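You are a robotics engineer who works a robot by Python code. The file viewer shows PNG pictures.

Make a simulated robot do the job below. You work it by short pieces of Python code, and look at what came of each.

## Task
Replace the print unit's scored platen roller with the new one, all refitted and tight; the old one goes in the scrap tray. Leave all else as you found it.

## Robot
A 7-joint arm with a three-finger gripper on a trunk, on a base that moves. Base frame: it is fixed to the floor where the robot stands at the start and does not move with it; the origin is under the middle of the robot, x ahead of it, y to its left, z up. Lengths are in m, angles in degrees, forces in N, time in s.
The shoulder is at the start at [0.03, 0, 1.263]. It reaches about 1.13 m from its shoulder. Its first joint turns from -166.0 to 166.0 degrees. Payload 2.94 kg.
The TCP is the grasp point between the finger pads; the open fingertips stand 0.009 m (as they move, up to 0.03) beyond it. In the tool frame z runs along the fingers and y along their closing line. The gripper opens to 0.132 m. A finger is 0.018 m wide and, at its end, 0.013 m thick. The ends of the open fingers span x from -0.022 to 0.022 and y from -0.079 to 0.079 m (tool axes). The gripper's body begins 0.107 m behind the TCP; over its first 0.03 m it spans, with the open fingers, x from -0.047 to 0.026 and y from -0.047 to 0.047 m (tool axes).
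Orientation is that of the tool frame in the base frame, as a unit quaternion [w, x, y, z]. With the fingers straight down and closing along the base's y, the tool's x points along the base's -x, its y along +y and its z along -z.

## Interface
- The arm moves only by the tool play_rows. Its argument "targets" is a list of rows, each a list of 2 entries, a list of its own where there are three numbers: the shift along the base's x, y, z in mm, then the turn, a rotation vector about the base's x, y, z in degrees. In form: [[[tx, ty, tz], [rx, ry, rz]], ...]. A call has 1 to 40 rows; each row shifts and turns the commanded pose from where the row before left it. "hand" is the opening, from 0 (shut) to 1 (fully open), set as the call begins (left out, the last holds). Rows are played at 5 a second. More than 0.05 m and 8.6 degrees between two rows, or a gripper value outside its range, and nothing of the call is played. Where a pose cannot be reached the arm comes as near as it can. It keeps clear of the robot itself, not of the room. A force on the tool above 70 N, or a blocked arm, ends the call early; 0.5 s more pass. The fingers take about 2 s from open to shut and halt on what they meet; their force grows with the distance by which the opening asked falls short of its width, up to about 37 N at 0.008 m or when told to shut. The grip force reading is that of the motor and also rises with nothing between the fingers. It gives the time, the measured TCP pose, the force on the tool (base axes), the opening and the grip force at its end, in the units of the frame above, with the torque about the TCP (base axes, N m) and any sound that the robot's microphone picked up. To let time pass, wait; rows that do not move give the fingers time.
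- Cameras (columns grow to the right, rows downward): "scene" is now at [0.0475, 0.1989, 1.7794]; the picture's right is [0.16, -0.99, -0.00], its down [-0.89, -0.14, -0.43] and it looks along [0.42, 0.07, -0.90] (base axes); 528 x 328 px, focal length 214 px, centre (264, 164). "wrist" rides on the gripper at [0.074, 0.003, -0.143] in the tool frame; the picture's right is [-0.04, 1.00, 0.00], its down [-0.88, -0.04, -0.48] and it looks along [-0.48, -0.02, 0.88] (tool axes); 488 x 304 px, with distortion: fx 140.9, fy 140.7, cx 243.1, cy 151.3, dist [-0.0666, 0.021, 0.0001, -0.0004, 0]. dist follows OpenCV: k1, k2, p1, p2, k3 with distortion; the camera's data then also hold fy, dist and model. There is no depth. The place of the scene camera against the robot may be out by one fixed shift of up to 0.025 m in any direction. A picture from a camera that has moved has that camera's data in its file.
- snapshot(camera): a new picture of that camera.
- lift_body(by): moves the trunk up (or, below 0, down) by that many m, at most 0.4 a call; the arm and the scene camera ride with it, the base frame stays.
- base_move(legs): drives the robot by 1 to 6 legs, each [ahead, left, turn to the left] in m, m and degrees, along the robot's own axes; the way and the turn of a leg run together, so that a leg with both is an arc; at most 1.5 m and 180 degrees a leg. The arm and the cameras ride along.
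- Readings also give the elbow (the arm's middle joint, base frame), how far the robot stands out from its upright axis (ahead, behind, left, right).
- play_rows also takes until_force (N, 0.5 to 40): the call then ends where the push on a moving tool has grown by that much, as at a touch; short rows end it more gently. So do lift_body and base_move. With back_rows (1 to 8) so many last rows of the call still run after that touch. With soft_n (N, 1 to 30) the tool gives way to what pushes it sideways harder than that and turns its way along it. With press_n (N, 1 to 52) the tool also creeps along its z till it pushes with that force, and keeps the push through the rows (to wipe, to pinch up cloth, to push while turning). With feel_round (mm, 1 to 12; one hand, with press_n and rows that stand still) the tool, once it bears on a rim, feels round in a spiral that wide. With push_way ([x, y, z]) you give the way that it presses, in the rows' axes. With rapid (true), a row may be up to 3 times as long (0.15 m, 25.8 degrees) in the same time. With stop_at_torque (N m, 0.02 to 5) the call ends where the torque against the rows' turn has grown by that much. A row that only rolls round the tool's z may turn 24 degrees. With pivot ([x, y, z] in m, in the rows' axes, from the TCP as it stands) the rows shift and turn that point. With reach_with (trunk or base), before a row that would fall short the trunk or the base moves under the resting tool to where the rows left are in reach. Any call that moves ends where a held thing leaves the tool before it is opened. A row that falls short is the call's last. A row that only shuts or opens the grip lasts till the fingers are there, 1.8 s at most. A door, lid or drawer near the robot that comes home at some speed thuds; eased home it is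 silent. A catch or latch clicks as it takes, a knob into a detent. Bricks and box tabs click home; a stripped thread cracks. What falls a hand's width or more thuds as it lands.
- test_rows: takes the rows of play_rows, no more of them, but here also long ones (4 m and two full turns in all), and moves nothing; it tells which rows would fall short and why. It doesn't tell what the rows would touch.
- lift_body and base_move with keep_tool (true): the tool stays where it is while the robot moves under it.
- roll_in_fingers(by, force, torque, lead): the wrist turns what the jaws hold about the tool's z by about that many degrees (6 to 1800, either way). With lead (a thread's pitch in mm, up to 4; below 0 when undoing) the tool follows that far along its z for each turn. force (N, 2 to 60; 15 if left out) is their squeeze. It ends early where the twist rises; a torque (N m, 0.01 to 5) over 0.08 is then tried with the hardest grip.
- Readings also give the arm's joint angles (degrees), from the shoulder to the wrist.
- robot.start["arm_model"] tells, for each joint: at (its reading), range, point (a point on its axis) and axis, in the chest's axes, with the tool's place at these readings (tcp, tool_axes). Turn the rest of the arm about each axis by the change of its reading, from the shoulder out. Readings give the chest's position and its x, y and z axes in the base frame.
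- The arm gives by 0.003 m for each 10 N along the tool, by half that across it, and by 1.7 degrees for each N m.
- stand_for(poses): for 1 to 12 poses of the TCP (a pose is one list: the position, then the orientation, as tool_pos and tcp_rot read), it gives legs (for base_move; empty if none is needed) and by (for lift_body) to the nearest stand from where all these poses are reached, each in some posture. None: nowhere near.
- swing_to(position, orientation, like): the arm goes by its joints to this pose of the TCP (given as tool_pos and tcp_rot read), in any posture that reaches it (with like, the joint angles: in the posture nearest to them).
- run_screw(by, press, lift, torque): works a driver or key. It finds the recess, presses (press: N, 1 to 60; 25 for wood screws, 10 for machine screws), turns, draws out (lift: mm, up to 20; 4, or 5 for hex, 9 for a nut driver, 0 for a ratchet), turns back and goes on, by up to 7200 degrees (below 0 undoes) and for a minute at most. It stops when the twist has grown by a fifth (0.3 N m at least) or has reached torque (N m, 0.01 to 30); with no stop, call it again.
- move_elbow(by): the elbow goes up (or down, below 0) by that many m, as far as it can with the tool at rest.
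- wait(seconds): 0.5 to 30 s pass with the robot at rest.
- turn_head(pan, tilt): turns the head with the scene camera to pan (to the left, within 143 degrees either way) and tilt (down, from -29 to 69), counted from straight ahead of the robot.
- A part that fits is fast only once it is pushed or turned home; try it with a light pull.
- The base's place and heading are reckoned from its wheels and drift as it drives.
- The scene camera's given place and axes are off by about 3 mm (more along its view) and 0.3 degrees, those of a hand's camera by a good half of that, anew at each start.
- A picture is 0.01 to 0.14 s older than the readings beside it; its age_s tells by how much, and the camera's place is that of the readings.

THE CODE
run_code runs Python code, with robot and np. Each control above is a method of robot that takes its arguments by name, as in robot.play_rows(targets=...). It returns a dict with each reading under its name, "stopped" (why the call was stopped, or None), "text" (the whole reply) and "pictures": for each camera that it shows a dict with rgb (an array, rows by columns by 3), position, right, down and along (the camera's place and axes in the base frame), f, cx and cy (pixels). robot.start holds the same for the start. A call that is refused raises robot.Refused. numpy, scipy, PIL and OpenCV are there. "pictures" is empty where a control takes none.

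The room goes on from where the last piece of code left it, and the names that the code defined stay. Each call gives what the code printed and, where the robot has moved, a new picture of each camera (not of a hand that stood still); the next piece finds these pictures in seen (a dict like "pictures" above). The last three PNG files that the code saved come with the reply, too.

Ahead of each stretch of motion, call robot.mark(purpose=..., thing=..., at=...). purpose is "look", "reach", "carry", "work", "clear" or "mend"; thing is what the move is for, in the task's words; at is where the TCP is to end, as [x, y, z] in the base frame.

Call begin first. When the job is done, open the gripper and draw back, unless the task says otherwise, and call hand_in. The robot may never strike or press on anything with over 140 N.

Request:
begin()

```text
The code runs in /workdir/runs/start0.
clock: 0.0
tool_pos: [0.4422, -0.3022, 1.0489]
tcp_rot: [-0.001, 0.0, 1.0, 0.0]
ft_force: [-0.4, 0.1, 0.2]
ft_torque: [-0.01, -0.02, 0.0]
finger_gap: 0.1319
grasp_force: 0.1
joint angles: [36.3, 10.9, 30.6, 101.1, 0.1, 37.3, -36.4]
elbow: [0.2102, -0.1301, 1.6242]
trunk travel left (down, up): [-0.327, 0.213]
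robot x, y, heading: [0.0014, 0.0004, -0.2]
stands out: [0.509, 0.27, 0.281, 0.389]
chest position: [0.0029, -0.0027, 1.2621]
chest axes: [[1.0, 0.0, -0.0036], [0.0, 1.0, 0.0013], [0.0036, -0.0013, 1.0]]
head pan, tilt: [9.0, 64.6]
at 0 s; pictures: scene, wrist
```

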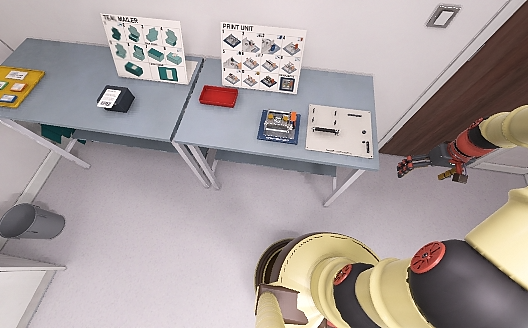

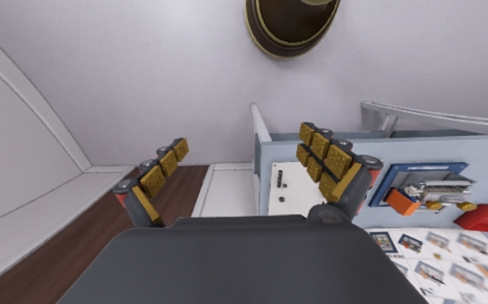

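```python
import numpy as np, cv2
from PIL import Image
print(robot.start.keys())
for k,v in robot.start.items():
    if k not in ('pictures',): print(k, v)
p=robot.start['pictures']
for c in p: print(c,{k:v for k,v in p[c].items() if k!='rgb'})
im=Image.fromarray(p['scene']['rgb'])
im.crop((190,10,390,180)).resize((1400,1190),Image.LANCZOS).save('a.png')
```

```text
dict_keys(['stopped', 'text', 'clock', 'tool_pos', 'tcp_rot', 'ft_force', 'ft_torque', 'finger_gap', 'grasp_force', 'joint angles', 'elbow', 'trunk travel left (down, up)', 'robot x, y, heading', 'stands out', 'chest position', 'chest axes', 'head pan, tilt', 'pictures', 'arm_model'])
stopped None
text clock: 0.0
tool_pos: [0.4422, -0.3022, 1.0489]
tcp_rot: [-0.001, 0.0, 1.0, 0.0]
ft_force: [-0.4, 0.1, 0.2]
ft_torque: [-0.01, -0.02, 0.0]
finger_gap: 0.1319
grasp_force: 0.1
joint angles: [36.3, 10.9, 30.6, 101.1, 0.1, 37.3, -36.4]
elbow: [0.2102, -0.1301, 1.6242]
trunk travel left (down, up): [-0.327, 0.213]
robot x, y, heading: [0.0014, 0.0004, -0.2]
stands out: [0.509, 0.27, 0.281, 0.389]
chest position: [0.0029, -0.0027, 1.2621]
chest axes: [[1.0, 0.0, -0.0036], [0.0, 1.0, 0.0013], [0.0036, -0.0013, 1.0]]
head pan, tilt: [9.0, 64.6]
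clock 0.0
tool_pos [0.4422, -0.3022, 1.0489]
tcp_rot [-0.001, 0.0, 1.0, 0.0]
ft_force [-0.4, 0.1, 0.2]
ft_torque [-0.01, -0.02, 0.0]
finger_gap 0.1319
grasp_force 0.1
joint angles [36.3, 10.9, 30.6, 101.1, 0.1, 37.3, -36.4]
elbow [0.2102, -0.1301, 1.6242]
trunk travel left (down, up) [-0.327, 0.213]
robot x, y, heading [0.0014, 0.0004, -0.2]
stands out [0.509, 0.27, 0.281, 0.389]
chest position [0.0029, -0.0027, 1.2621]
chest axes [[1.0, 0.0, -0.0036], [0.0, 1.0, 0.0013], [0.0036, -0.0013, 1.0]]
head pan, tilt [9.0, 64.6]
arm_model {'at': [36.33, 10.92, 30.57, 101.07, 0.11, 37.31, -36.41], 'range': [[-164.0, 164.0], [-84.0, 118.0], [-26.0, 95.0], [2.0, 147.0], [-164.0, 164.0], [-115.0, 115.0], [-172.0, 172.0]], 'point': [[0.0261, 0.0014, -0.1768], [0.0255, 0.0016, 0.0012], [0.0588, -0.0232, 0.2209], [0.2027, -0.1292, 0.3615], [0.2943, -0.1964, 0.2823], [0.4326, -0.2978, 0.06], [0.433, -0.2979, -0.01]], 'axis': [[0.0036, -0.0013, -1.0], [0.5924, 0.8056, 0.0011], [0.5924, 0.8056, 0.0011], [0.5924, 0.8056, 0.0011], [0.4926, -0.3611, -0.7918], [0.5936, 0.8047, 0.0023], [0.0061, -0.0017, -1.0]], 'slides': [False, False, False, False, False, False, False], 'tcp': [0.4342, -0.2983, -0.208], 'tool_axes': [[-1.0, 0.0, -0.0061], [0.0, 1.0, -0.0017], [0.0061, -0.0017, -1.0]]}
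scene {'position': array([0.0475, 0.1989, 1.7794]), 'right': array([ 0.1557, -0.9878, -0.0018]), 'down': array([-0.8936, -0.1401, -0.4264]), 'along': array([ 0.4209,  0.068 , -0.9045]), 'f': 213.8, 'cx': 264.0, 'cy': 164.0, 'age_s': 0.026}
wrist {'position': array([ 0.3688, -0.2977,  1.1927]), 'right': array([0.044 , 0.9991, 0.002 ]), 'down': array([ 0.879 , -0.0397,  0.4751]), 'along': array([ 0.4747, -0.0192, -0.8799]), 'f': 140.9, 'cx': 243.1, 'cy': 151.3, 'fy': 140.7, 'dist': array([-0.0666,  0.021 ,  0.0001, -0.0004,  0.    ]), 'model': 'radial', 'age_s': 0.034}
at 0 s; pictures: a.png
```

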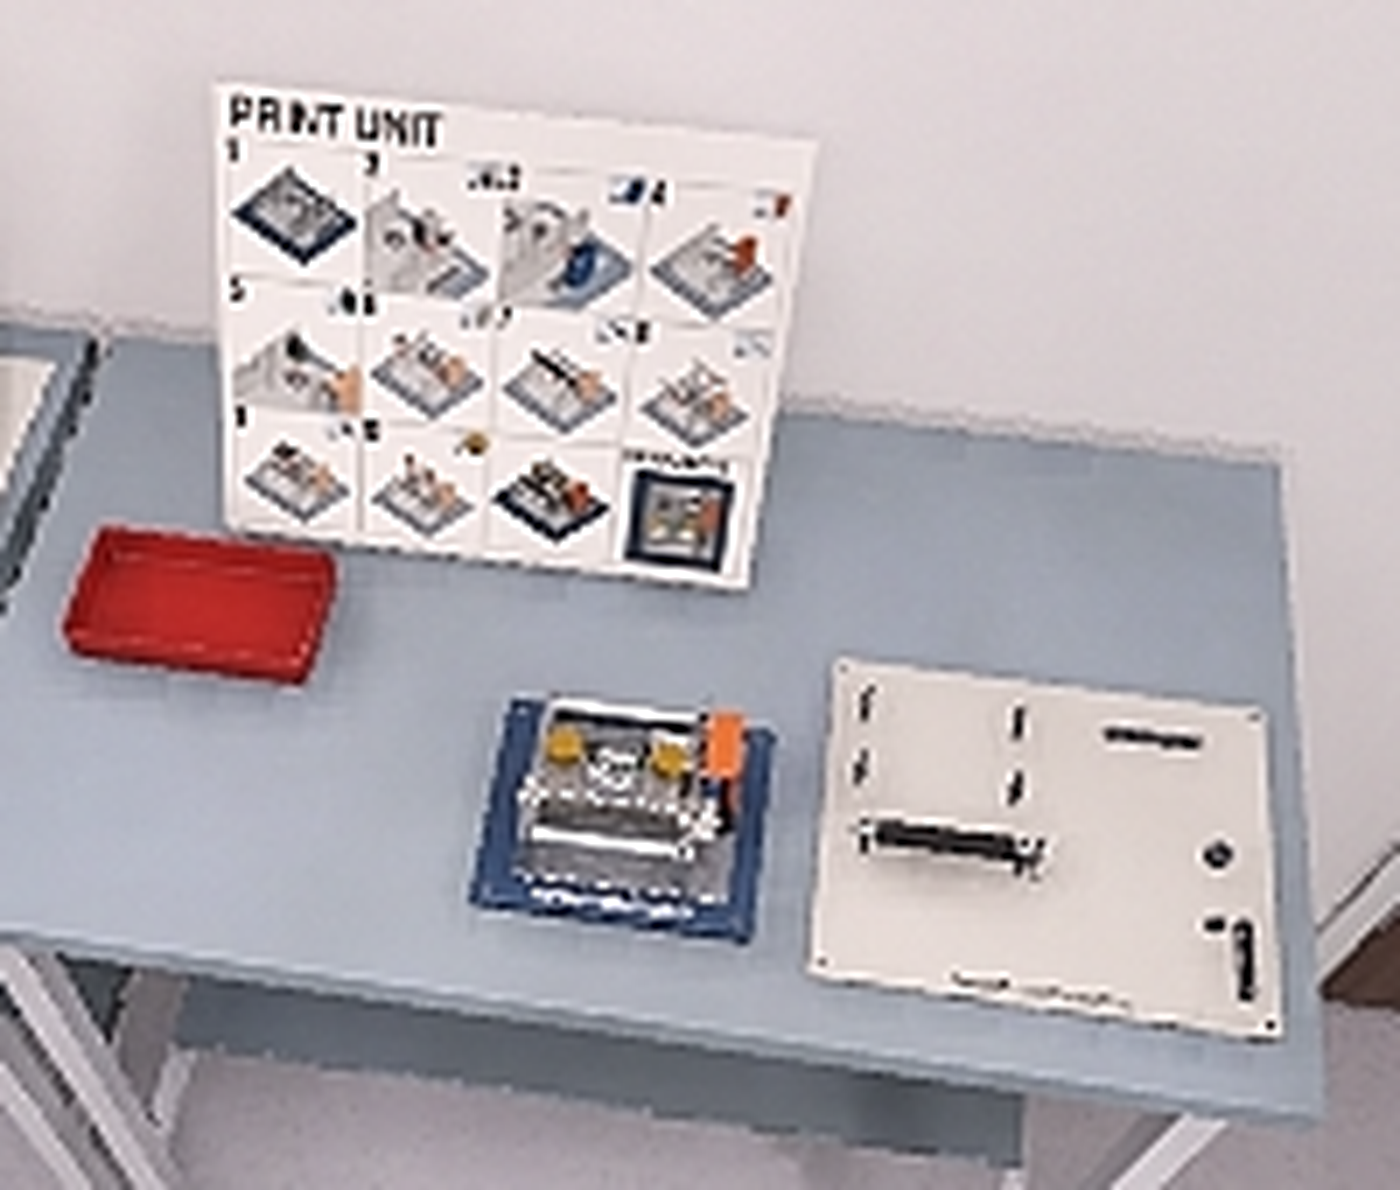

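```python
from scipy.spatial.transform import Rotation as R
def ray(c,u,v):
    if 'dist' in c:
        K=np.array([[c['f'],0,c['cx']],[0,c['fy'],c['cy']],[0,0,1.]])
        x,y=cv2.undistortPointsIter(np.array([[[u,v]]],float),K,np.array(c['dist']),None,None,(3,100,1e-9))[0,0]
    else:
        x=(u-c['cx'])/c['f'];y=(v-c['cy'])/c['f']
    d=x*np.array(c['right'])+y*np.array(c['down'])+np.array(c['along'])
    return np.array(c['position']),d/np.linalg.norm(d)
def onz(c,u,v,z):
    o,d=ray(c,u,v);return o+d*(z-o[2])/d[2]
def proj(c,P):
    P=np.atleast_2d(P)-c['position']
    X=np.stack([P@c['right'],P@c['down'],P@c['along']],1)
    x=X[:,0]/X[:,2];y=X[:,1]/X[:,2]
    if 'dist' in c:
        k1,k2,p1,p2,k3=c['dist'];r2=x*x+y*y;g=1+k1*r2+k2*r2**2+k3*r2**3
        x,y=x*g+2*p1*x*y+p2*(r2+2*x*x),y*g+p1*(r2+2*y*y)+2*p2*x*y
        return np.stack([c['f']*x+c['cx'],c['fy']*y+c['cy']],1)
    return np.stack([c['f']*x+c['cx'],c['f']*y+c['cy']],1)
def tri(*obs):
    A=np.zeros((3,3));b=np.zeros(3);L=[]
    for c,u,v in obs:
        o,d=ray(c,u,v);M=np.eye(3)-np.outer(d,d);A+=M;b+=M@o;L.append((o,M))
    P=np.linalg.solve(A,b)
    return P.round(4),[round(float(np.linalg.norm(M@(P-o))),4) for o,M in L]
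def crop(c,box,s,name,grid=None):
    im=Image.fromarray(c['rgb'] if isinstance(c,dict) else c).crop(box)
    im=im.resize((im.width*s,im.height*s),Image.BICUBIC)
    if grid:
        from PIL import ImageDraw
        d=ImageDraw.Draw(im)
        for u in range(-(-box[0]//grid)*grid,box[2],grid):
            X=(u-box[0]+.5)*s;d.line([X,0,X,10],fill=(255,0,0));d.text((X+2,10),str(u),fill=(255,0,0))
        for v in range(-(-box[1]//grid)*grid,box[3],grid):
            Y=(v-box[1]+.5)*s;d.line([0,Y,10,Y],fill=(255,0,0));d.text((12,Y-5),str(v),fill=(255,0,0))
    im.save(name)
S0=p['scene'];W0=p['wrist']
crop(W0,(240,100,488,304),5,'a.png',20)
crop(S0,(0,0,528,328),3,'b.png',20)
```

```text
at 0 s; pictures: a.png, b.png
```

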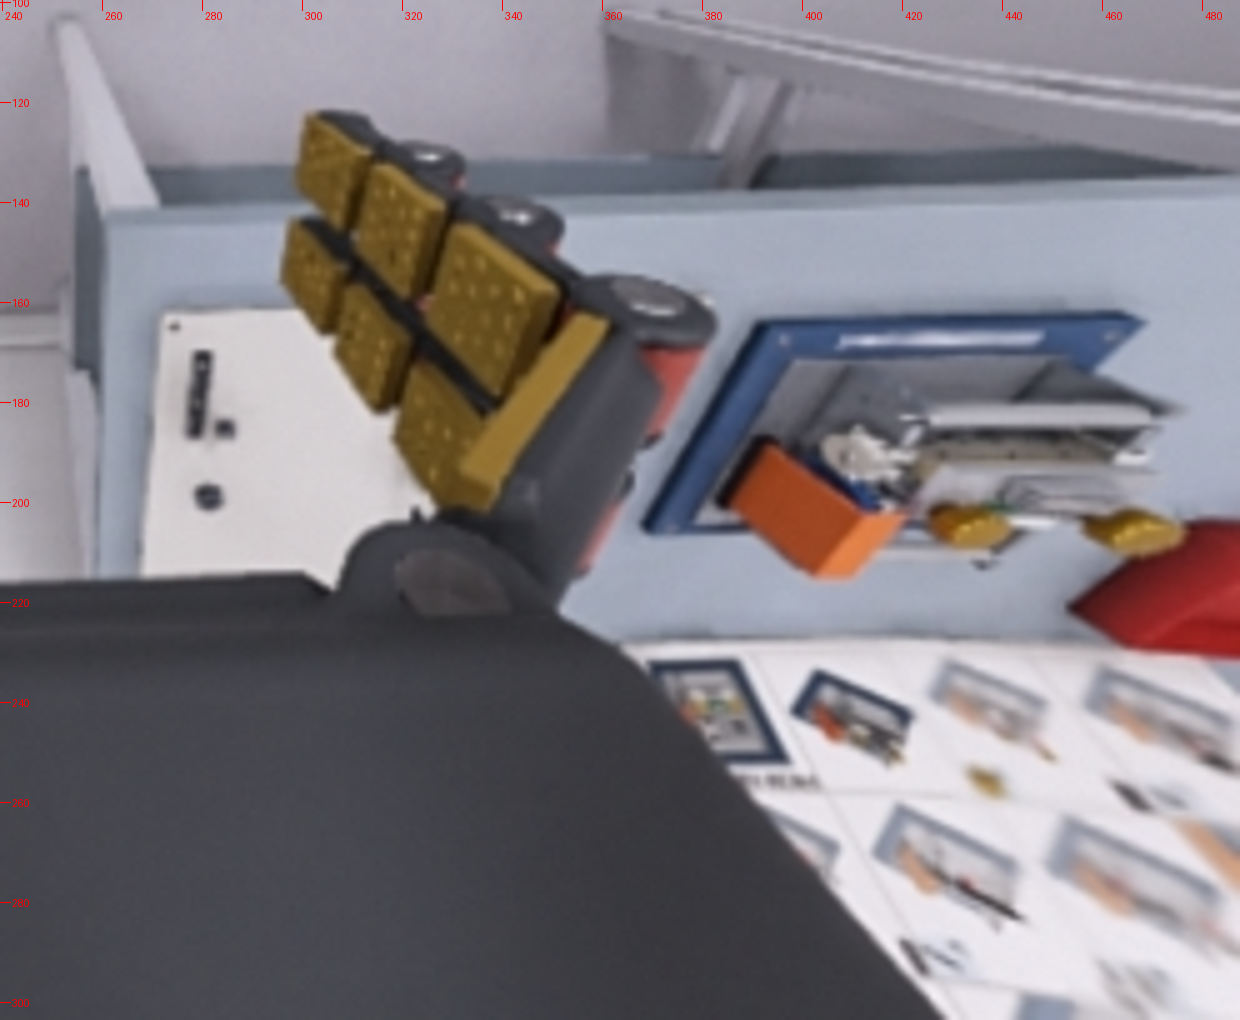

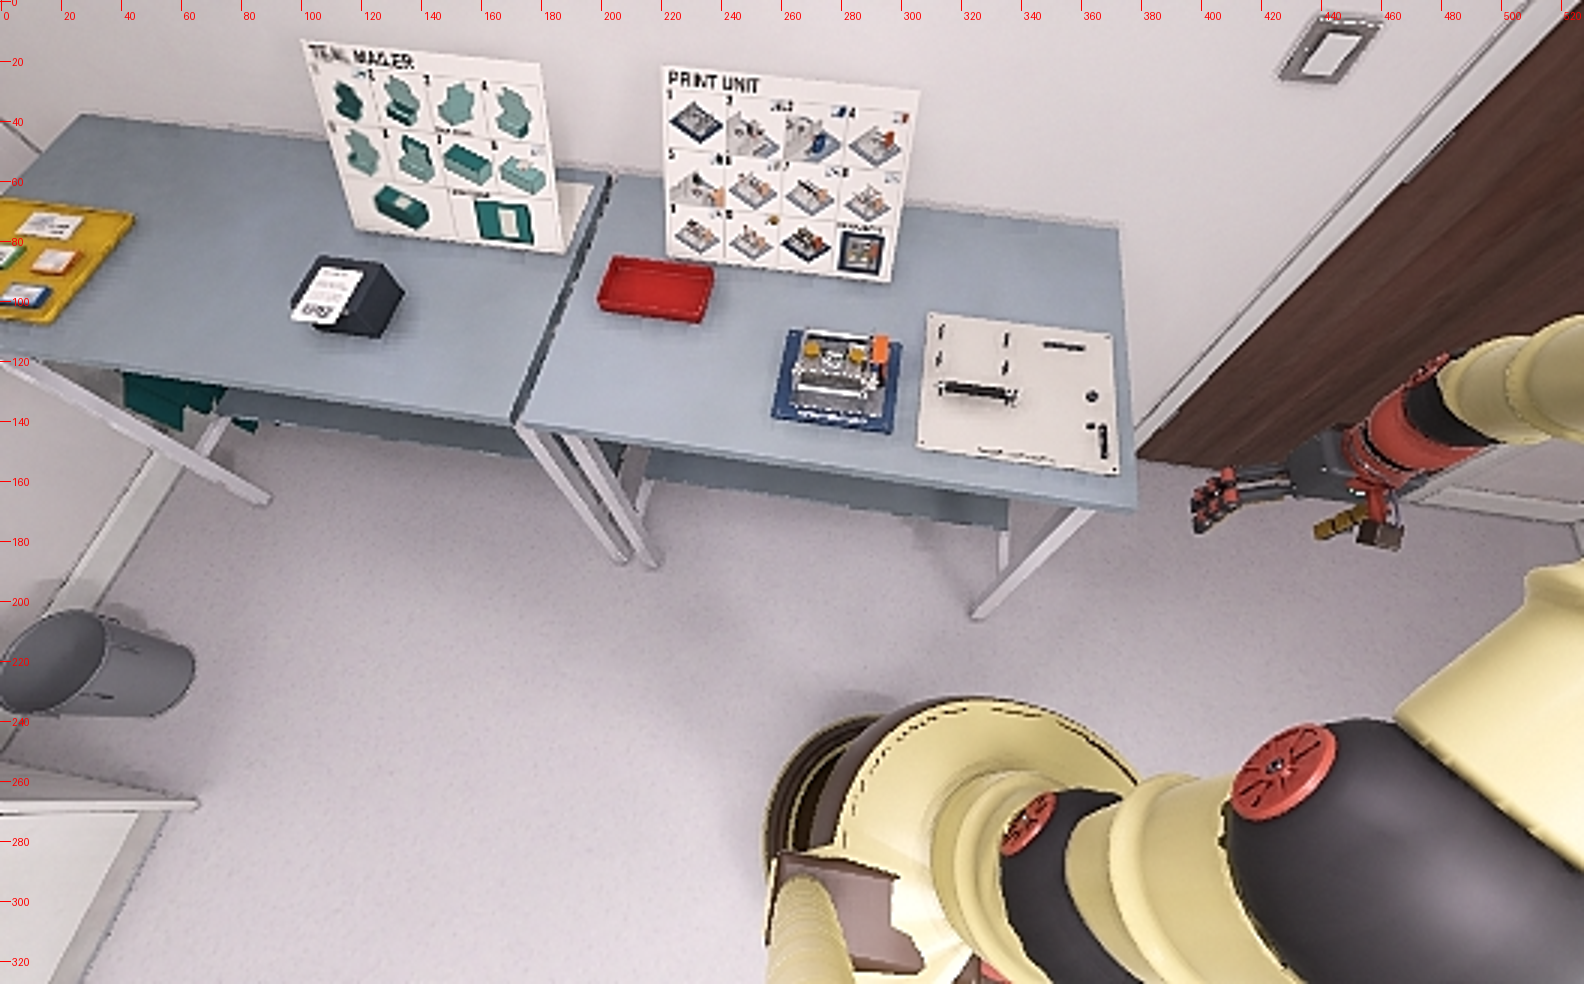

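```python
print('table corner',tri((S0,378.3,167),(W0,260.5,143.5)))
print('mat screw',tri((S0,371,156),(W0,274.3,165)))
print('ring',tri((S0,363.5,131.6),(W0,281,199)))
print('knob R',tri((S0,285,118),(W0,433.5,205)))
print('knob L',tri((S0,270.2,116),(W0,467,206)))
print('base corner FR',tri((S0,297,143),(W0,392,165)))
print('sheet BR',tri((S0,296.5,93.5),(W0,364,229)))
for z in (0.85,):
  for n,uv in dict(tFL=(172,140),tFR=(378,168),tBR=(372.5,76),trayFL=(199,101),trayFR=(233,107),sheetBL=(222,85),sheetBR=(296.5,93.5)).items(): print(n,onz(S0,*uv,z).round(3))
print(onz(S0,325,205,0),onz(S0,218,189,0))
```

```text
table corner (array([ 0.5281, -0.2592,  0.8739]), [0.0069, 0.0069])
mat screw (array([ 0.5812, -0.2241,  0.8849]), [0.0014, 0.0014])
ring (array([ 0.7145, -0.1944,  0.8826]), [0.0031, 0.0031])
knob R (array([0.6903, 0.2003, 0.9458]), [0.0013, 0.0013])
knob L (array([0.6905, 0.2719, 0.947 ]), [0.0011, 0.0011])
base corner FR (array([0.6071, 0.1246, 0.8719]), [0.0006, 0.0006])
sheet BR (array([0.9163, 0.1579, 0.8756]), [0.0042, 0.0042])
tFL [0.541 0.751 0.85 ]
tFR [ 0.543 -0.27   0.85 ]
tBR [ 1.152 -0.279  0.85 ]
trayFL [0.808 0.688 0.85 ]
trayFR [0.796 0.491 0.85 ]
sheetBL [0.944 0.59  0.85 ]
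sheetBR [0.947 0.155 0.85 ]
[ 0.57757715 -0.23513672  0.        ] [0.5751993  0.69160164 0.        ]
at 0 s; pictures: none, as the robot has not moved
```

```python
robot.mark(purpose="reach",thing="print unit",at=[0.59,-0.18,1.05])
r=robot.base_move(legs=[[0.15,0.12,0]])
print(r['text'])
```

```text
clock: 2.5
tool_pos: [0.5931, -0.1773, 1.0498]
tcp_rot: [-0.001, -0.001, 1.0, 0.001]
ft_force: [0.4, -0.2, -0.2]
ft_torque: [0.0, -0.02, 0.0]
finger_gap: 0.1319
grasp_force: 0.0
joint angles: [36.4, 10.9, 30.5, 101.0, 0.1, 37.4, -36.5]
elbow: [0.3594, -0.0115, 1.6257]
trunk travel left (down, up): [-0.327, 0.213]
robot x, y, heading: [0.1494, 0.1189, -0.1]
stands out: [0.509, 0.287, 0.281, 0.39]
chest position: [0.1545, 0.1211, 1.263]
chest axes: [[1.0, 0.0016, -0.0036], [-0.0016, 1.0, 0.0012], [0.0036, -0.0012, 1.0]]
head pan, tilt: [9.0, 64.6]
at 2 s; pictures: scene, wrist
```

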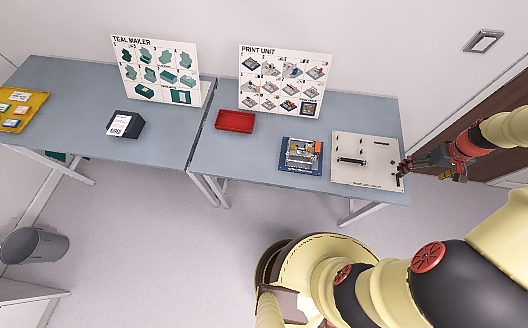

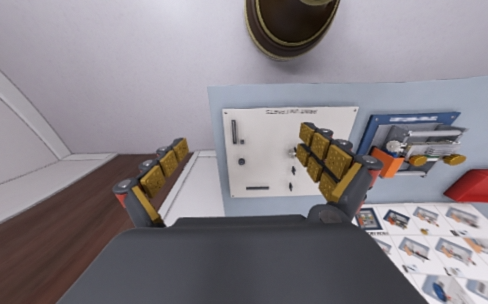

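```python
S1=seen['scene'];W1=seen['wrist']
crop(W1,(200,80,488,304),5,'a.png',20)
crop(S1,(205,35,415,200),7,'b.png',10)
```

```text
at 2 s; pictures: a.png, b.png
```

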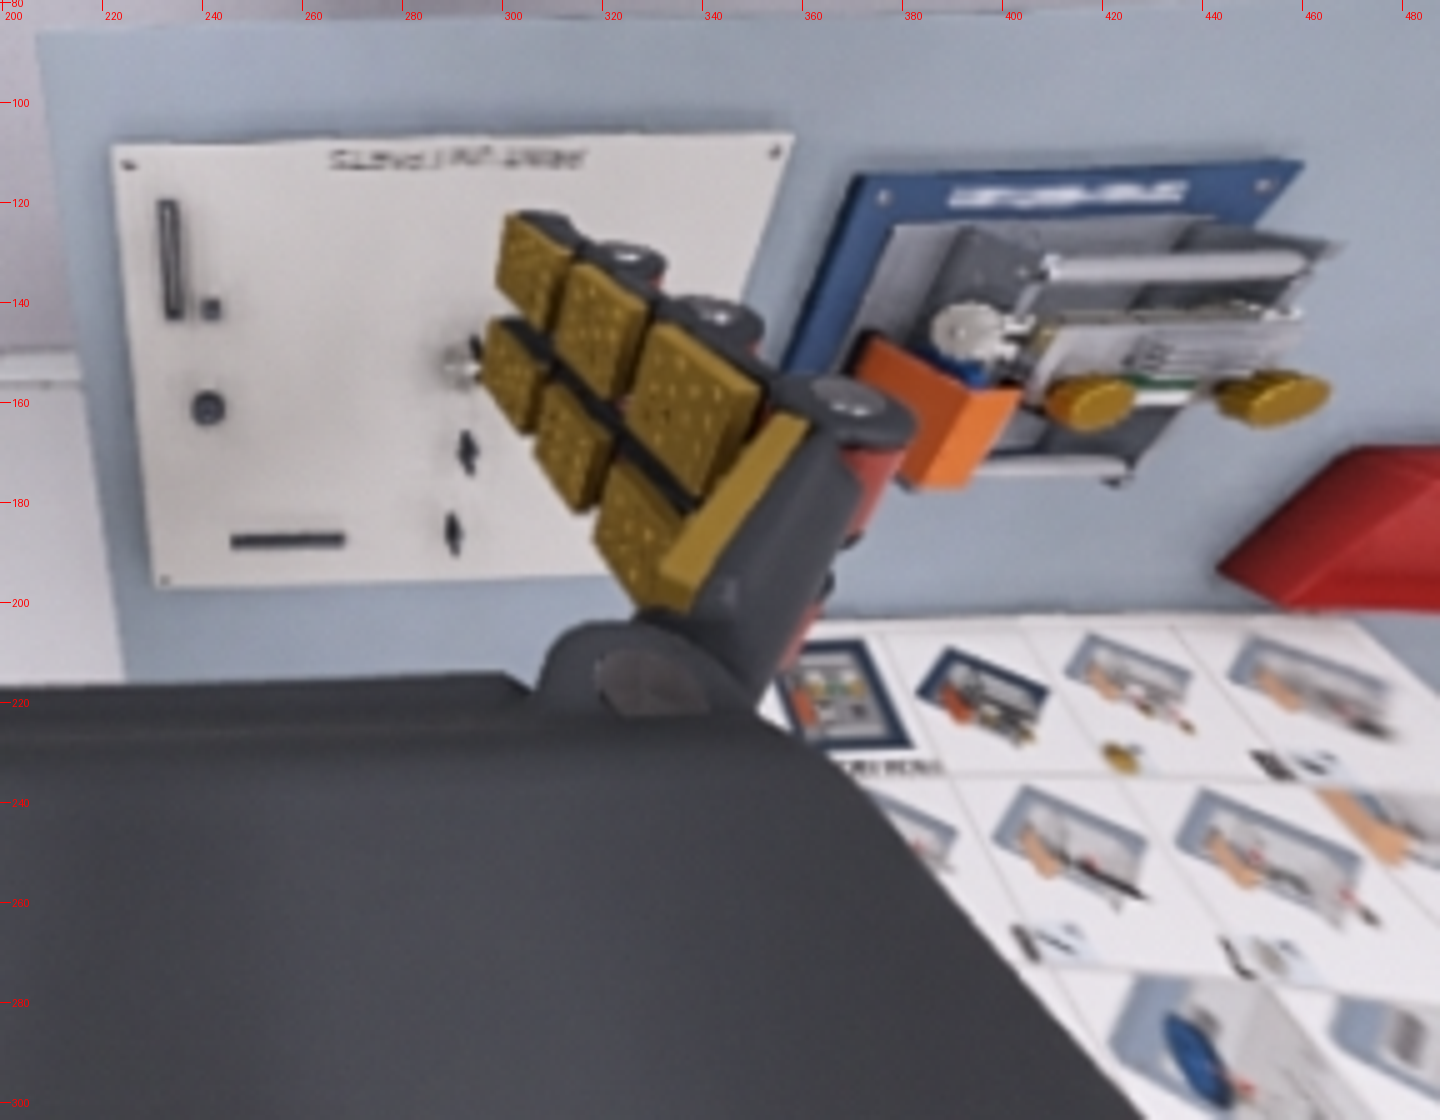

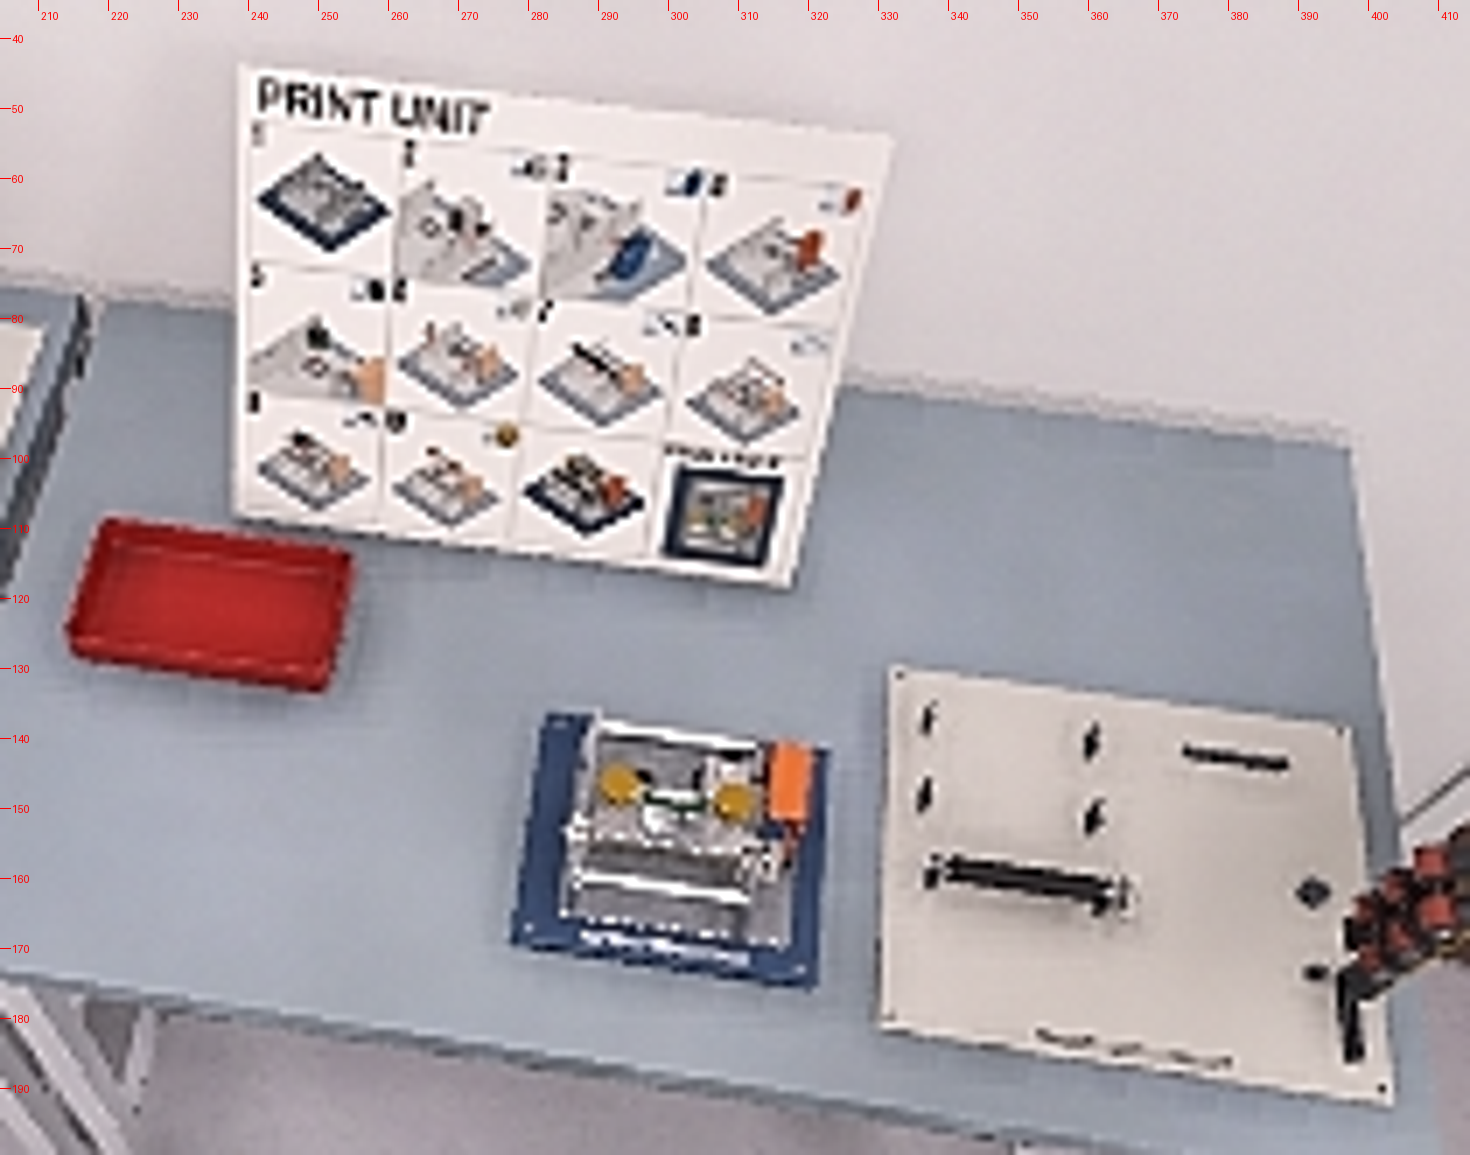

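```python
print('sheet TL',tri((S0,220.6,22),(S1,238.5,43.7)))
print('sheet TR',tri((S0,306,30),(S1,332,54)))
print('sheet BL',tri((S0,222,85),(S1,237.7,108)))
print('sheet BR',tri((S0,296.5,93.5),(S1,317.5,118.3)))
print('knobs',tri((S0,285,118),(W0,433.5,205),(S1,309.4,149),(W1,418,160)),tri((S0,270.2,116),(W0,467,206),(S1,293,146.6),(W1,455,159)))
print('ring',tri((S0,363.5,131.6),(W0,281,199),(S1,392,162),(W1,241,161)))
for n,uv in dict(a=(337,137),b=(336.5,148),c=(360.5,140.5),d=(360.5,151.3),e=(337.6,159),f=(362,162.5),g=(381,142.7),h=(392.5,173.6),i=(397.5,180)).items(): print(n,onz(S1,*uv,0.888).round(3))
for n,uv in dict(a=(219,108.5),b=(255,113),c=(251.5,130),d=(214,125)).items(): print('tray',n,onz(S1,*uv,0.90).round(3))
def Rq(q): return R.from_quat([q[1],q[2],q[3],q[0]])
def qR(r):
    q=r.as_quat();return [float(q[3]),float(q[0]),float(q[1]),float(q[2])]
Rt=Rq(r['tcp_rot']);pt=np.array(r['tool_pos'])
CAMP=Rt.inv().apply(W1['position']-pt);CAMR=[Rt.inv().apply(W1[k]) for k in('right','down','along')]
print(CAMP,CAMR)
```

```text
sheet TL (array([1.1184, 0.5926, 1.1031]), [0.0003, 0.0003])
sheet TR (array([1.0719, 0.1598, 1.1345]), [0.0008, 0.0008])
sheet BL (array([0.9343, 0.585 , 0.8606]), [0.0001, 0.0001])
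sheet BR (array([0.9213, 0.1567, 0.8756]), [0.0004, 0.0004])
knobs (array([0.6891, 0.1985, 0.9469]), [0.0021, 0.0015, 0.0017, 0.0005]) (array([0.6899, 0.2709, 0.947 ]), [0.0017, 0.0009, 0.0009, 0.0012])
ring (array([ 0.7141, -0.1927,  0.8849]), [0.0027, 0.0045, 0.0032, 0.0046])
a [0.813 0.059 0.888]
b [0.75  0.061 0.888]
c [ 0.81  -0.054  0.888]
d [ 0.75  -0.052  0.888]
e [0.692 0.055 0.888]
f [ 0.691 -0.057  0.888]
g [ 0.813 -0.151  0.888]
h [ 0.656 -0.191  0.888]
i [ 0.628 -0.21   0.888]
tray a [0.885 0.669 0.9  ]
tray b [0.885 0.479 0.9  ]
tray c [0.78  0.478 0.9  ]
tray d [0.78  0.668 0.9  ]
[ 0.07338062  0.00273213 -0.14274849] [array([-0.04180043,  0.99911628,  0.00201672]), array([-0.87887936, -0.03580895, -0.47582959]), array([-0.4752197 , -0.02160893,  0.87961077])]
at 2 s; pictures: none, as the robot has not moved
```

```python
LAST=[r]
def cur():
    r=LAST[-1];return np.array(r['tool_pos']),Rq(r['tcp_rot'])
DOWN=Rq([0,0,1,0])
def ori(yaw=0,tilt=0,roll=0):
    # tilt>0: fingers point forward(+x); roll>0: about base x
    return R.from_euler('z',yaw,degrees=True)*R.from_euler('x',roll,degrees=True)*R.from_euler('y',-tilt,degrees=True)*DOWN
def rows_to(wps,step=0.04,ang=7.5,start=None):
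    p,q=start if start else cur();rows=[]
    for w in wps:
        P=np.array(w[0],float);Q=w[1] if len(w)>1 and w[1] is not None else q
        st=w[2] if len(w)>2 else step
        d=P-p;rv=(Q*q.inv()).as_rotvec(degrees=True)
        n=max(1,int(np.ceil(max(np.linalg.norm(d)/st,np.linalg.norm(rv)/ang)-1e-6)))
        rows+=[[(d/n*1000).tolist(),(rv/n).tolist()] for _ in range(n)]
        p,q=P,Q
    return rows
def rep(r):
    LAST.append(r)
    q=Rq(r['tcp_rot']);e=(q*DOWN.inv()).as_rotvec(degrees=True)
    extra=[l for l in r['text'].split('\n') if not l.startswith(('clock','tool_pos','tcp_rot','ft_','finger_gap','grasp_force','joint angles','elbow','trunk','robot x','stands out','chest','head pan'))]
    print('t',r['clock'],'p',r['tool_pos'],'rot',e.round(1),'F',r['ft_force'],'T',r['ft_torque'],'gap',r['finger_gap'],'gf',r['grasp_force'],'stop',r['stopped'],extra)
    return r
def go(wps,step=0.04,ang=7.5,hold=0,**k):
    rows=rows_to(wps,step,ang)+[[[0,0,0],[0,0,0]]]*hold
    return rep(robot.play_rows(targets=rows,**k))
def snap(c='wrist'):
    return robot.snapshot(camera=c)['pictures'][c]
robot.mark(purpose="look",thing="new platen roller and the rests on the parts mat",at=[0.73,0.0,0.98])
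r=go([([0.73,0.0,0.98],ori())])
W2=snap()
crop(W2,(120,20,400,230),5,'a.png',20)
```

```text
t 4.8 p [0.7283, 0.0029, 0.9819] rot [0.1 0.1 0.1] F [-0.1, 0.3, 0.1] T [0.02, -0.02, 0.01] gap 0.1319 gf 0.1 stop None ["joints allow a turn about the tool's z of: [180.0, -160.0]"]
at 5 s; pictures: scene, wrist, a.png
```

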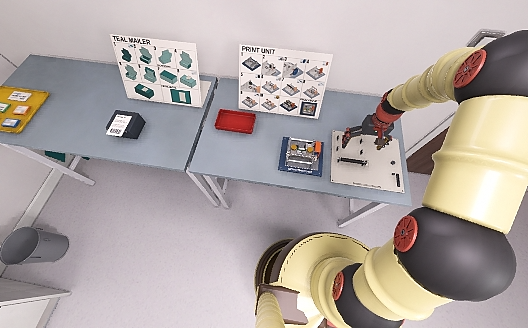

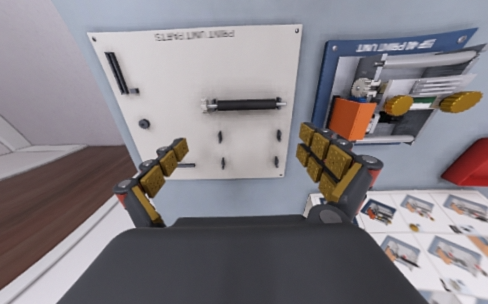

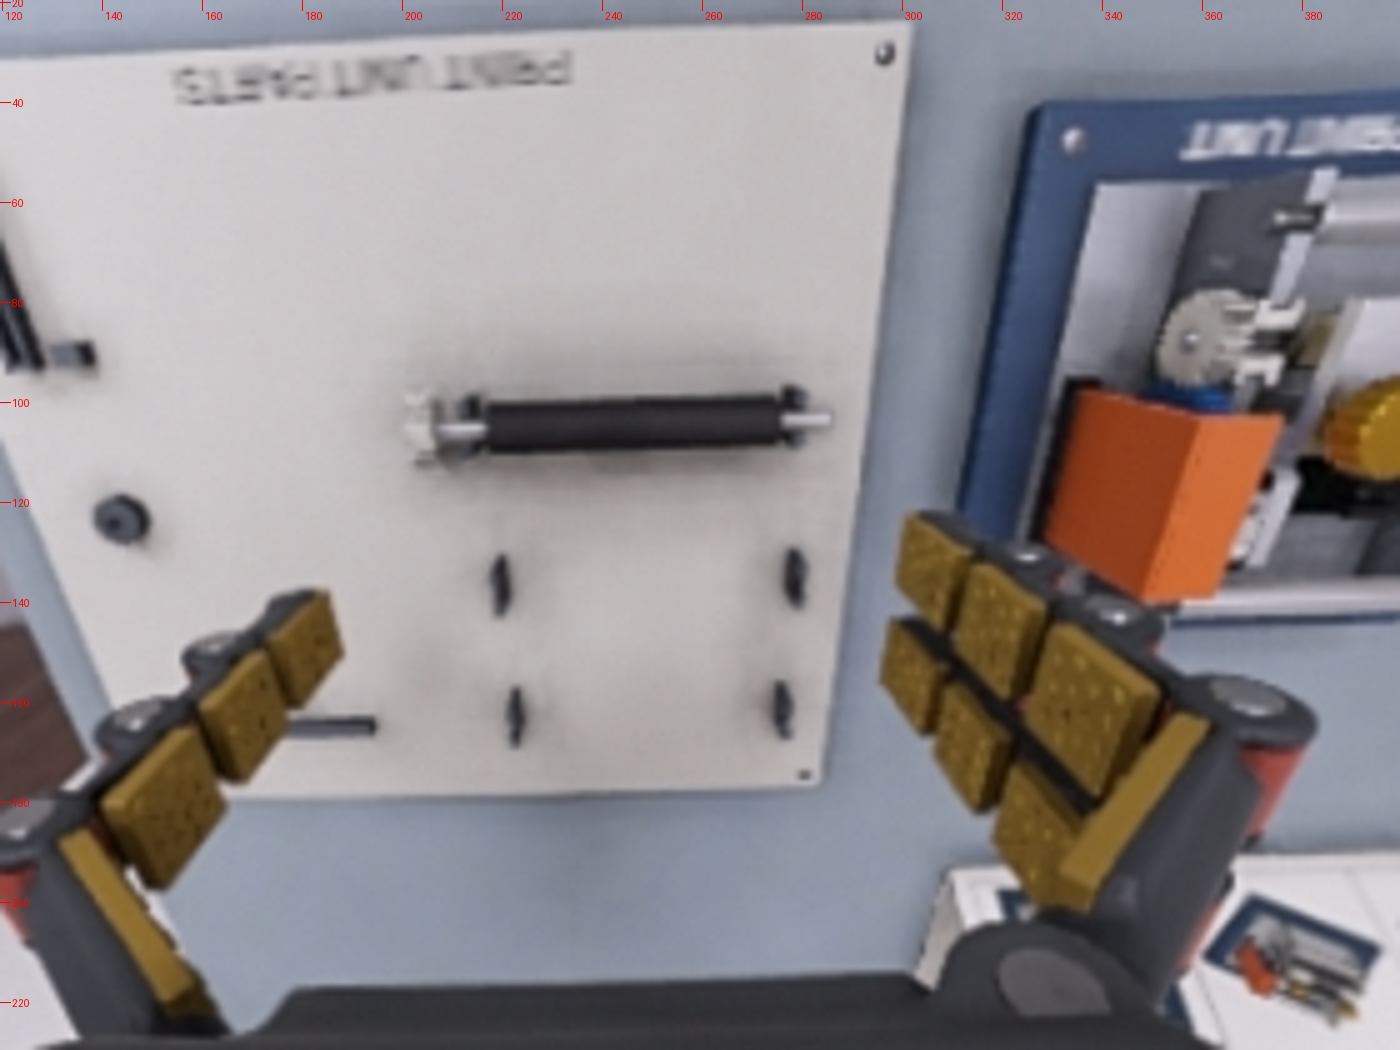

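```python
def avg(c='wrist',n=6):
    ps=[snap(c) for _ in range(n)]
    o=dict(ps[-1]);o['rgb']=np.mean([q['rgb'].astype(float) for q in ps],0).round().astype(np.uint8);return o
W2=avg()
print('orange top corner',tri((W1,403,157.5),(W2,376,103),(W0,420,202)))
print('knobR',tri((W1,418,160),(W2,399,105),(W0,433.5,205)))
crop(W2,(310,20,488,160),8,'a.png',10)
```

```text
orange top corner (array([0.6902, 0.1819, 0.9338]), [0.001, 0.0015, 0.0009])
knobR (array([0.6918, 0.2056, 0.9428]), [0.0007, 0.0011, 0.0006])
at 5 s; pictures: a.png
```

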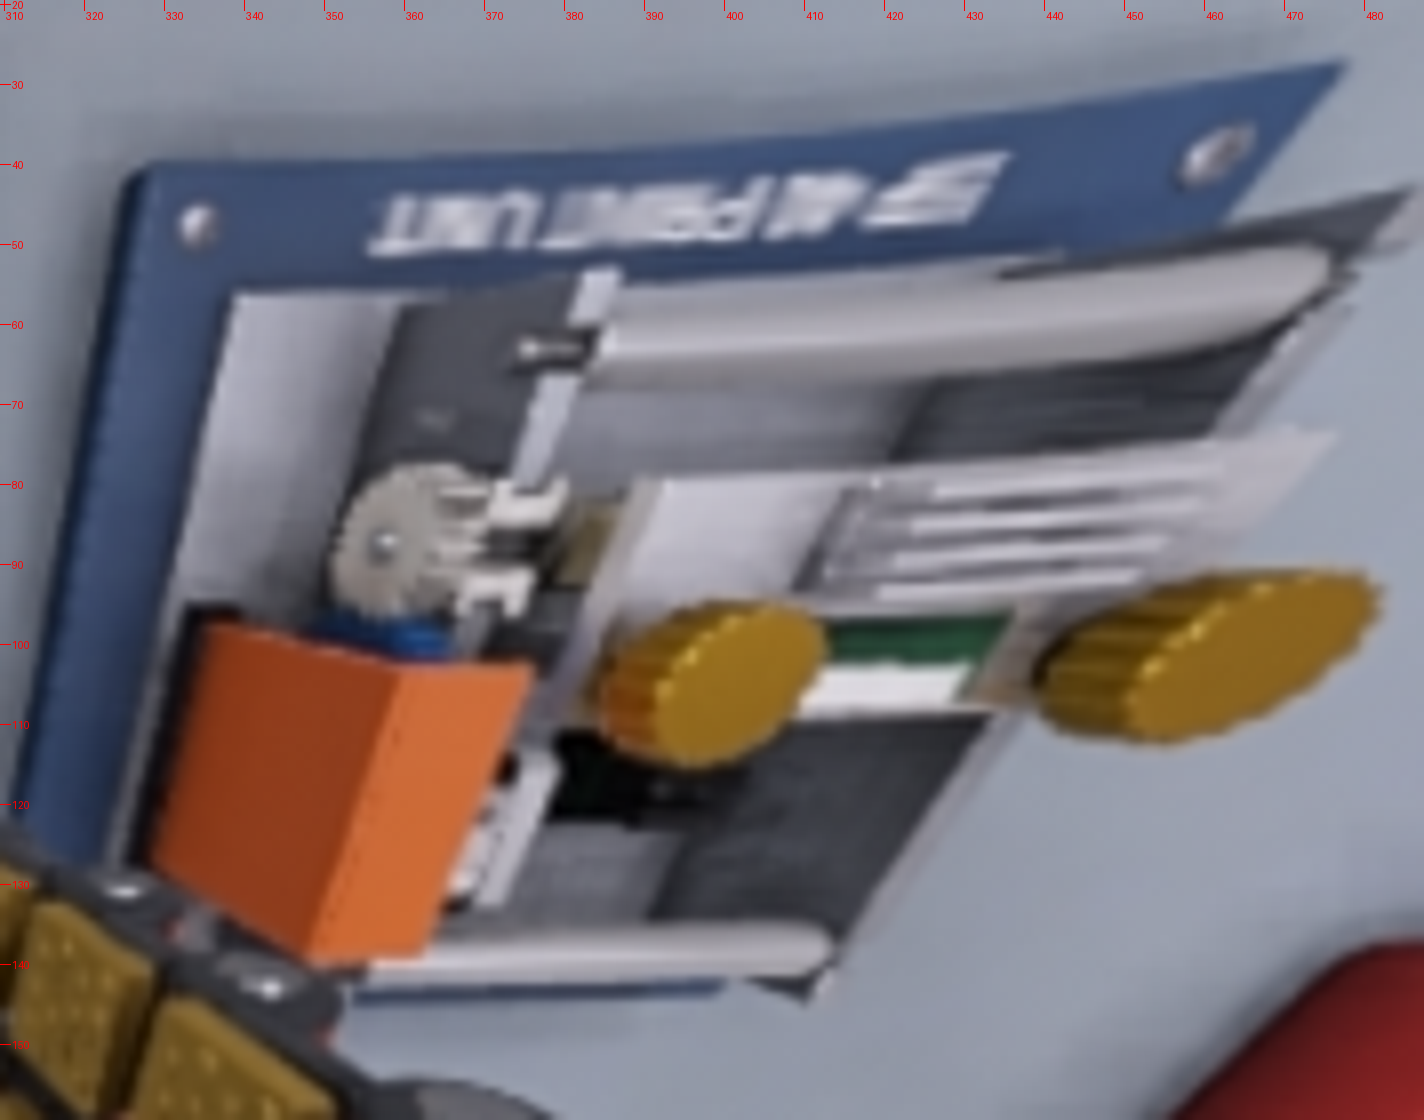

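```python
robot.mark(purpose="look",thing="print unit",at=[0.725,0.24,0.98])
r=go([([0.728,0.08,0.99],ori()),([0.725,0.24,0.98],ori())])
W3=avg()
crop(W3,(170,20,330,170),8,'a.png',10)
```

```text
t 6.8 p [0.7277, 0.2392, 0.9788] rot [-0.3 -0.3  0. ] F [-0.9, -0.3, -0.8] T [0.03, -0.02, -0.01] gap 0.1319 gf 0.1 stop None ["joints allow a turn about the tool's z of: [160.0, -180.0]"]
at 7 s; pictures: scene, wrist, a.png
```

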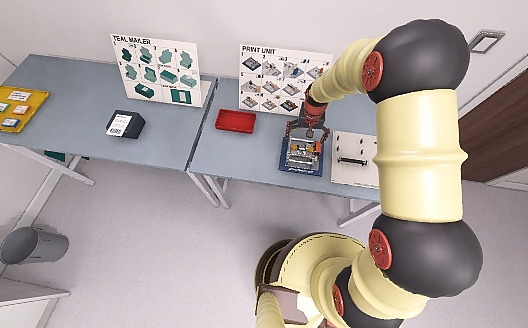

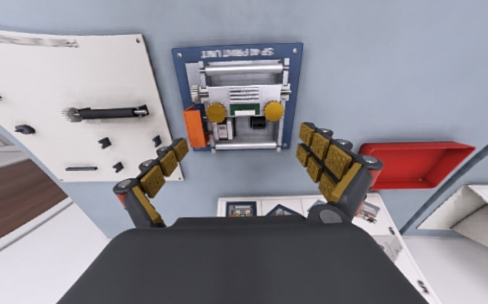

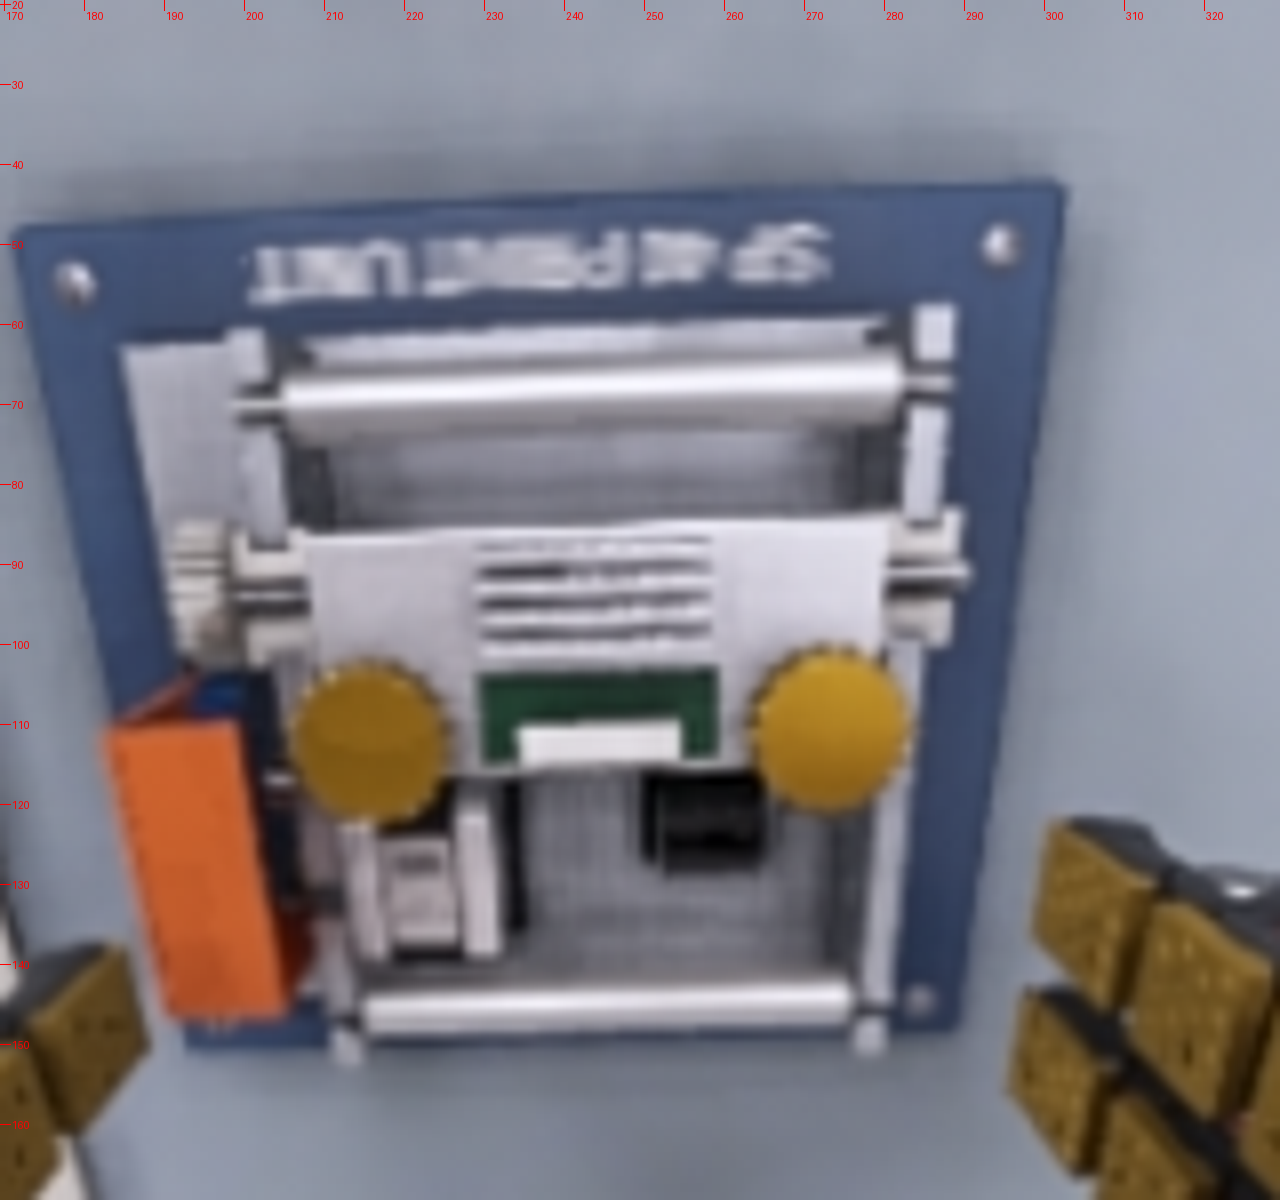

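```python
from scipy.optimize import least_squares
obs=[(S0,[(220.6,22),(306,30),(222,85),(296.5,93.5)]),(S1,[(238.5,43.7),(332,54),(237.7,108),(317.5,118.3)])]
def corners(x):
    x0,y0,w,h,a,yaw=x
    u=np.array([np.sin(yaw),np.cos(yaw),0]);v=np.array([np.cos(yaw)*np.sin(a),-np.sin(yaw)*np.sin(a),np.cos(a)])
    b=np.array([x0,y0,0.875])
    return np.array([b+w*u+h*v,b+h*v,b+w*u,b])
f=lambda x:np.concatenate([(proj(c,corners(x))-np.array(uv)).ravel() for c,uv in obs])
s=least_squares(f,[0.92,0.157,0.43,0.3,0.5,0]);print(s.x,np.degrees(s.x[4]),np.abs(s.fun).max());print(corners(s.x))
print(proj(W3,corners(s.x)),proj(W2,corners(s.x)))
crop(W3,(190,170,488,304),4,'a.png',10)
```

```text
[ 0.92217591  0.15741953  0.4232171   0.29910252  0.57511548 -0.00150227] 32.951689626981455 0.5235856874817557
[[1.08423128 0.58088055 1.12598575]
 [1.08486707 0.15766393 1.12598575]
 [0.92154012 0.58063614 0.875     ]
 [0.92217591 0.15741953 0.875     ]]
[[626.07210951 548.61027798]
 [195.86080516 415.65947975]
 [381.44408566 192.64604514]
 [213.82037815 198.86032902]] [[1847.168348   1118.44538889]
 [ 373.89009916  438.36575245]
 [ 487.69378705  191.3192495 ]
 [ 308.63685597  196.13274813]]
at 7 s; pictures: a.png
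```

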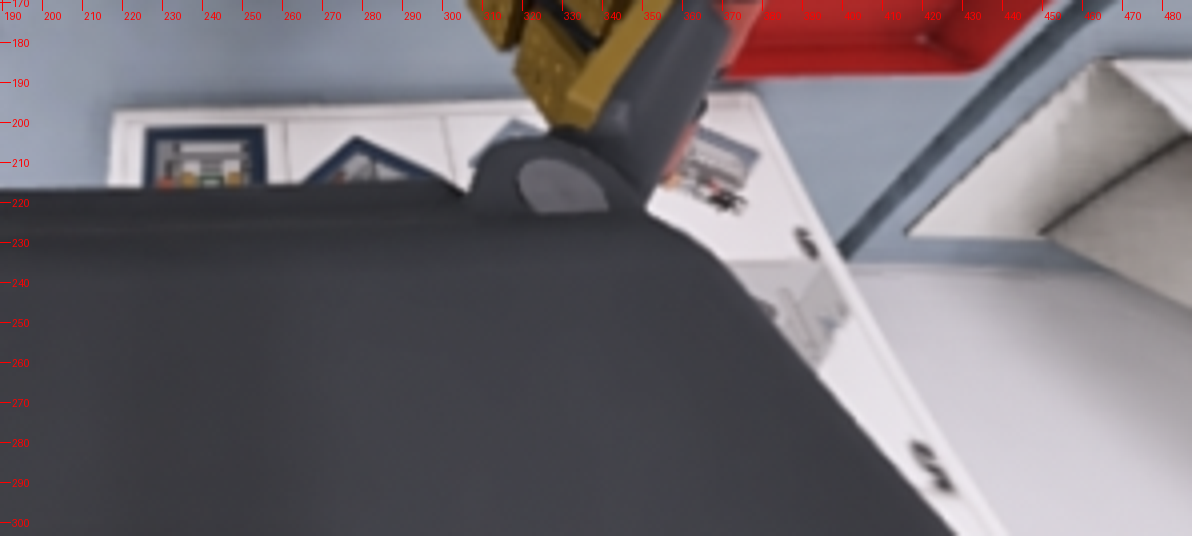

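```python
wp=[([0.970,0.385,1.038],ori(tilt=45))]
t=robot.test_rows(targets=rows_to(wp));print(t['text'])
robot.mark(purpose="look",thing="print unit's instruction sheet",at=wp[0][0])
r=go(wp)
W4=avg(n=10)
def rectify(c,o,u,v,w,h,res):
    U,V=np.meshgrid(np.arange(int(w/res))*res,np.arange(int(h/res))*res)
    P=np.array(o)+U[...,None]*np.array(u)+V[...,None]*np.array(v)
    m=proj(c,P.reshape(-1,3)).reshape(U.shape+(2,)).astype(np.float32)
    return cv2.remap(c['rgb'],m[...,0],m[...,1],cv2.INTER_CUBIC)
a=s.x[4];v=np.array([np.sin(a),0,np.cos(a)])
im=rectify(W4,np.array([0.918,0.59,0.875])+0.22*v,[0,-1,0],-v,0.44,0.235,0.00027)
Image.fromarray(im).save('a.png')
```

```text
every row is in reach
t 9.6 p [0.9681, 0.3826, 1.0379] rot [  0.4 -44.7   0.1] F [-0.4, 0.0, 0.8] T [-0.01, -0.03, -0.03] gap 0.1319 gf 0.1 stop None ["joints allow a turn about the tool's z of: [120.0, -290.0]"]
at 10 s; pictures: scene, wrist, a.png
```

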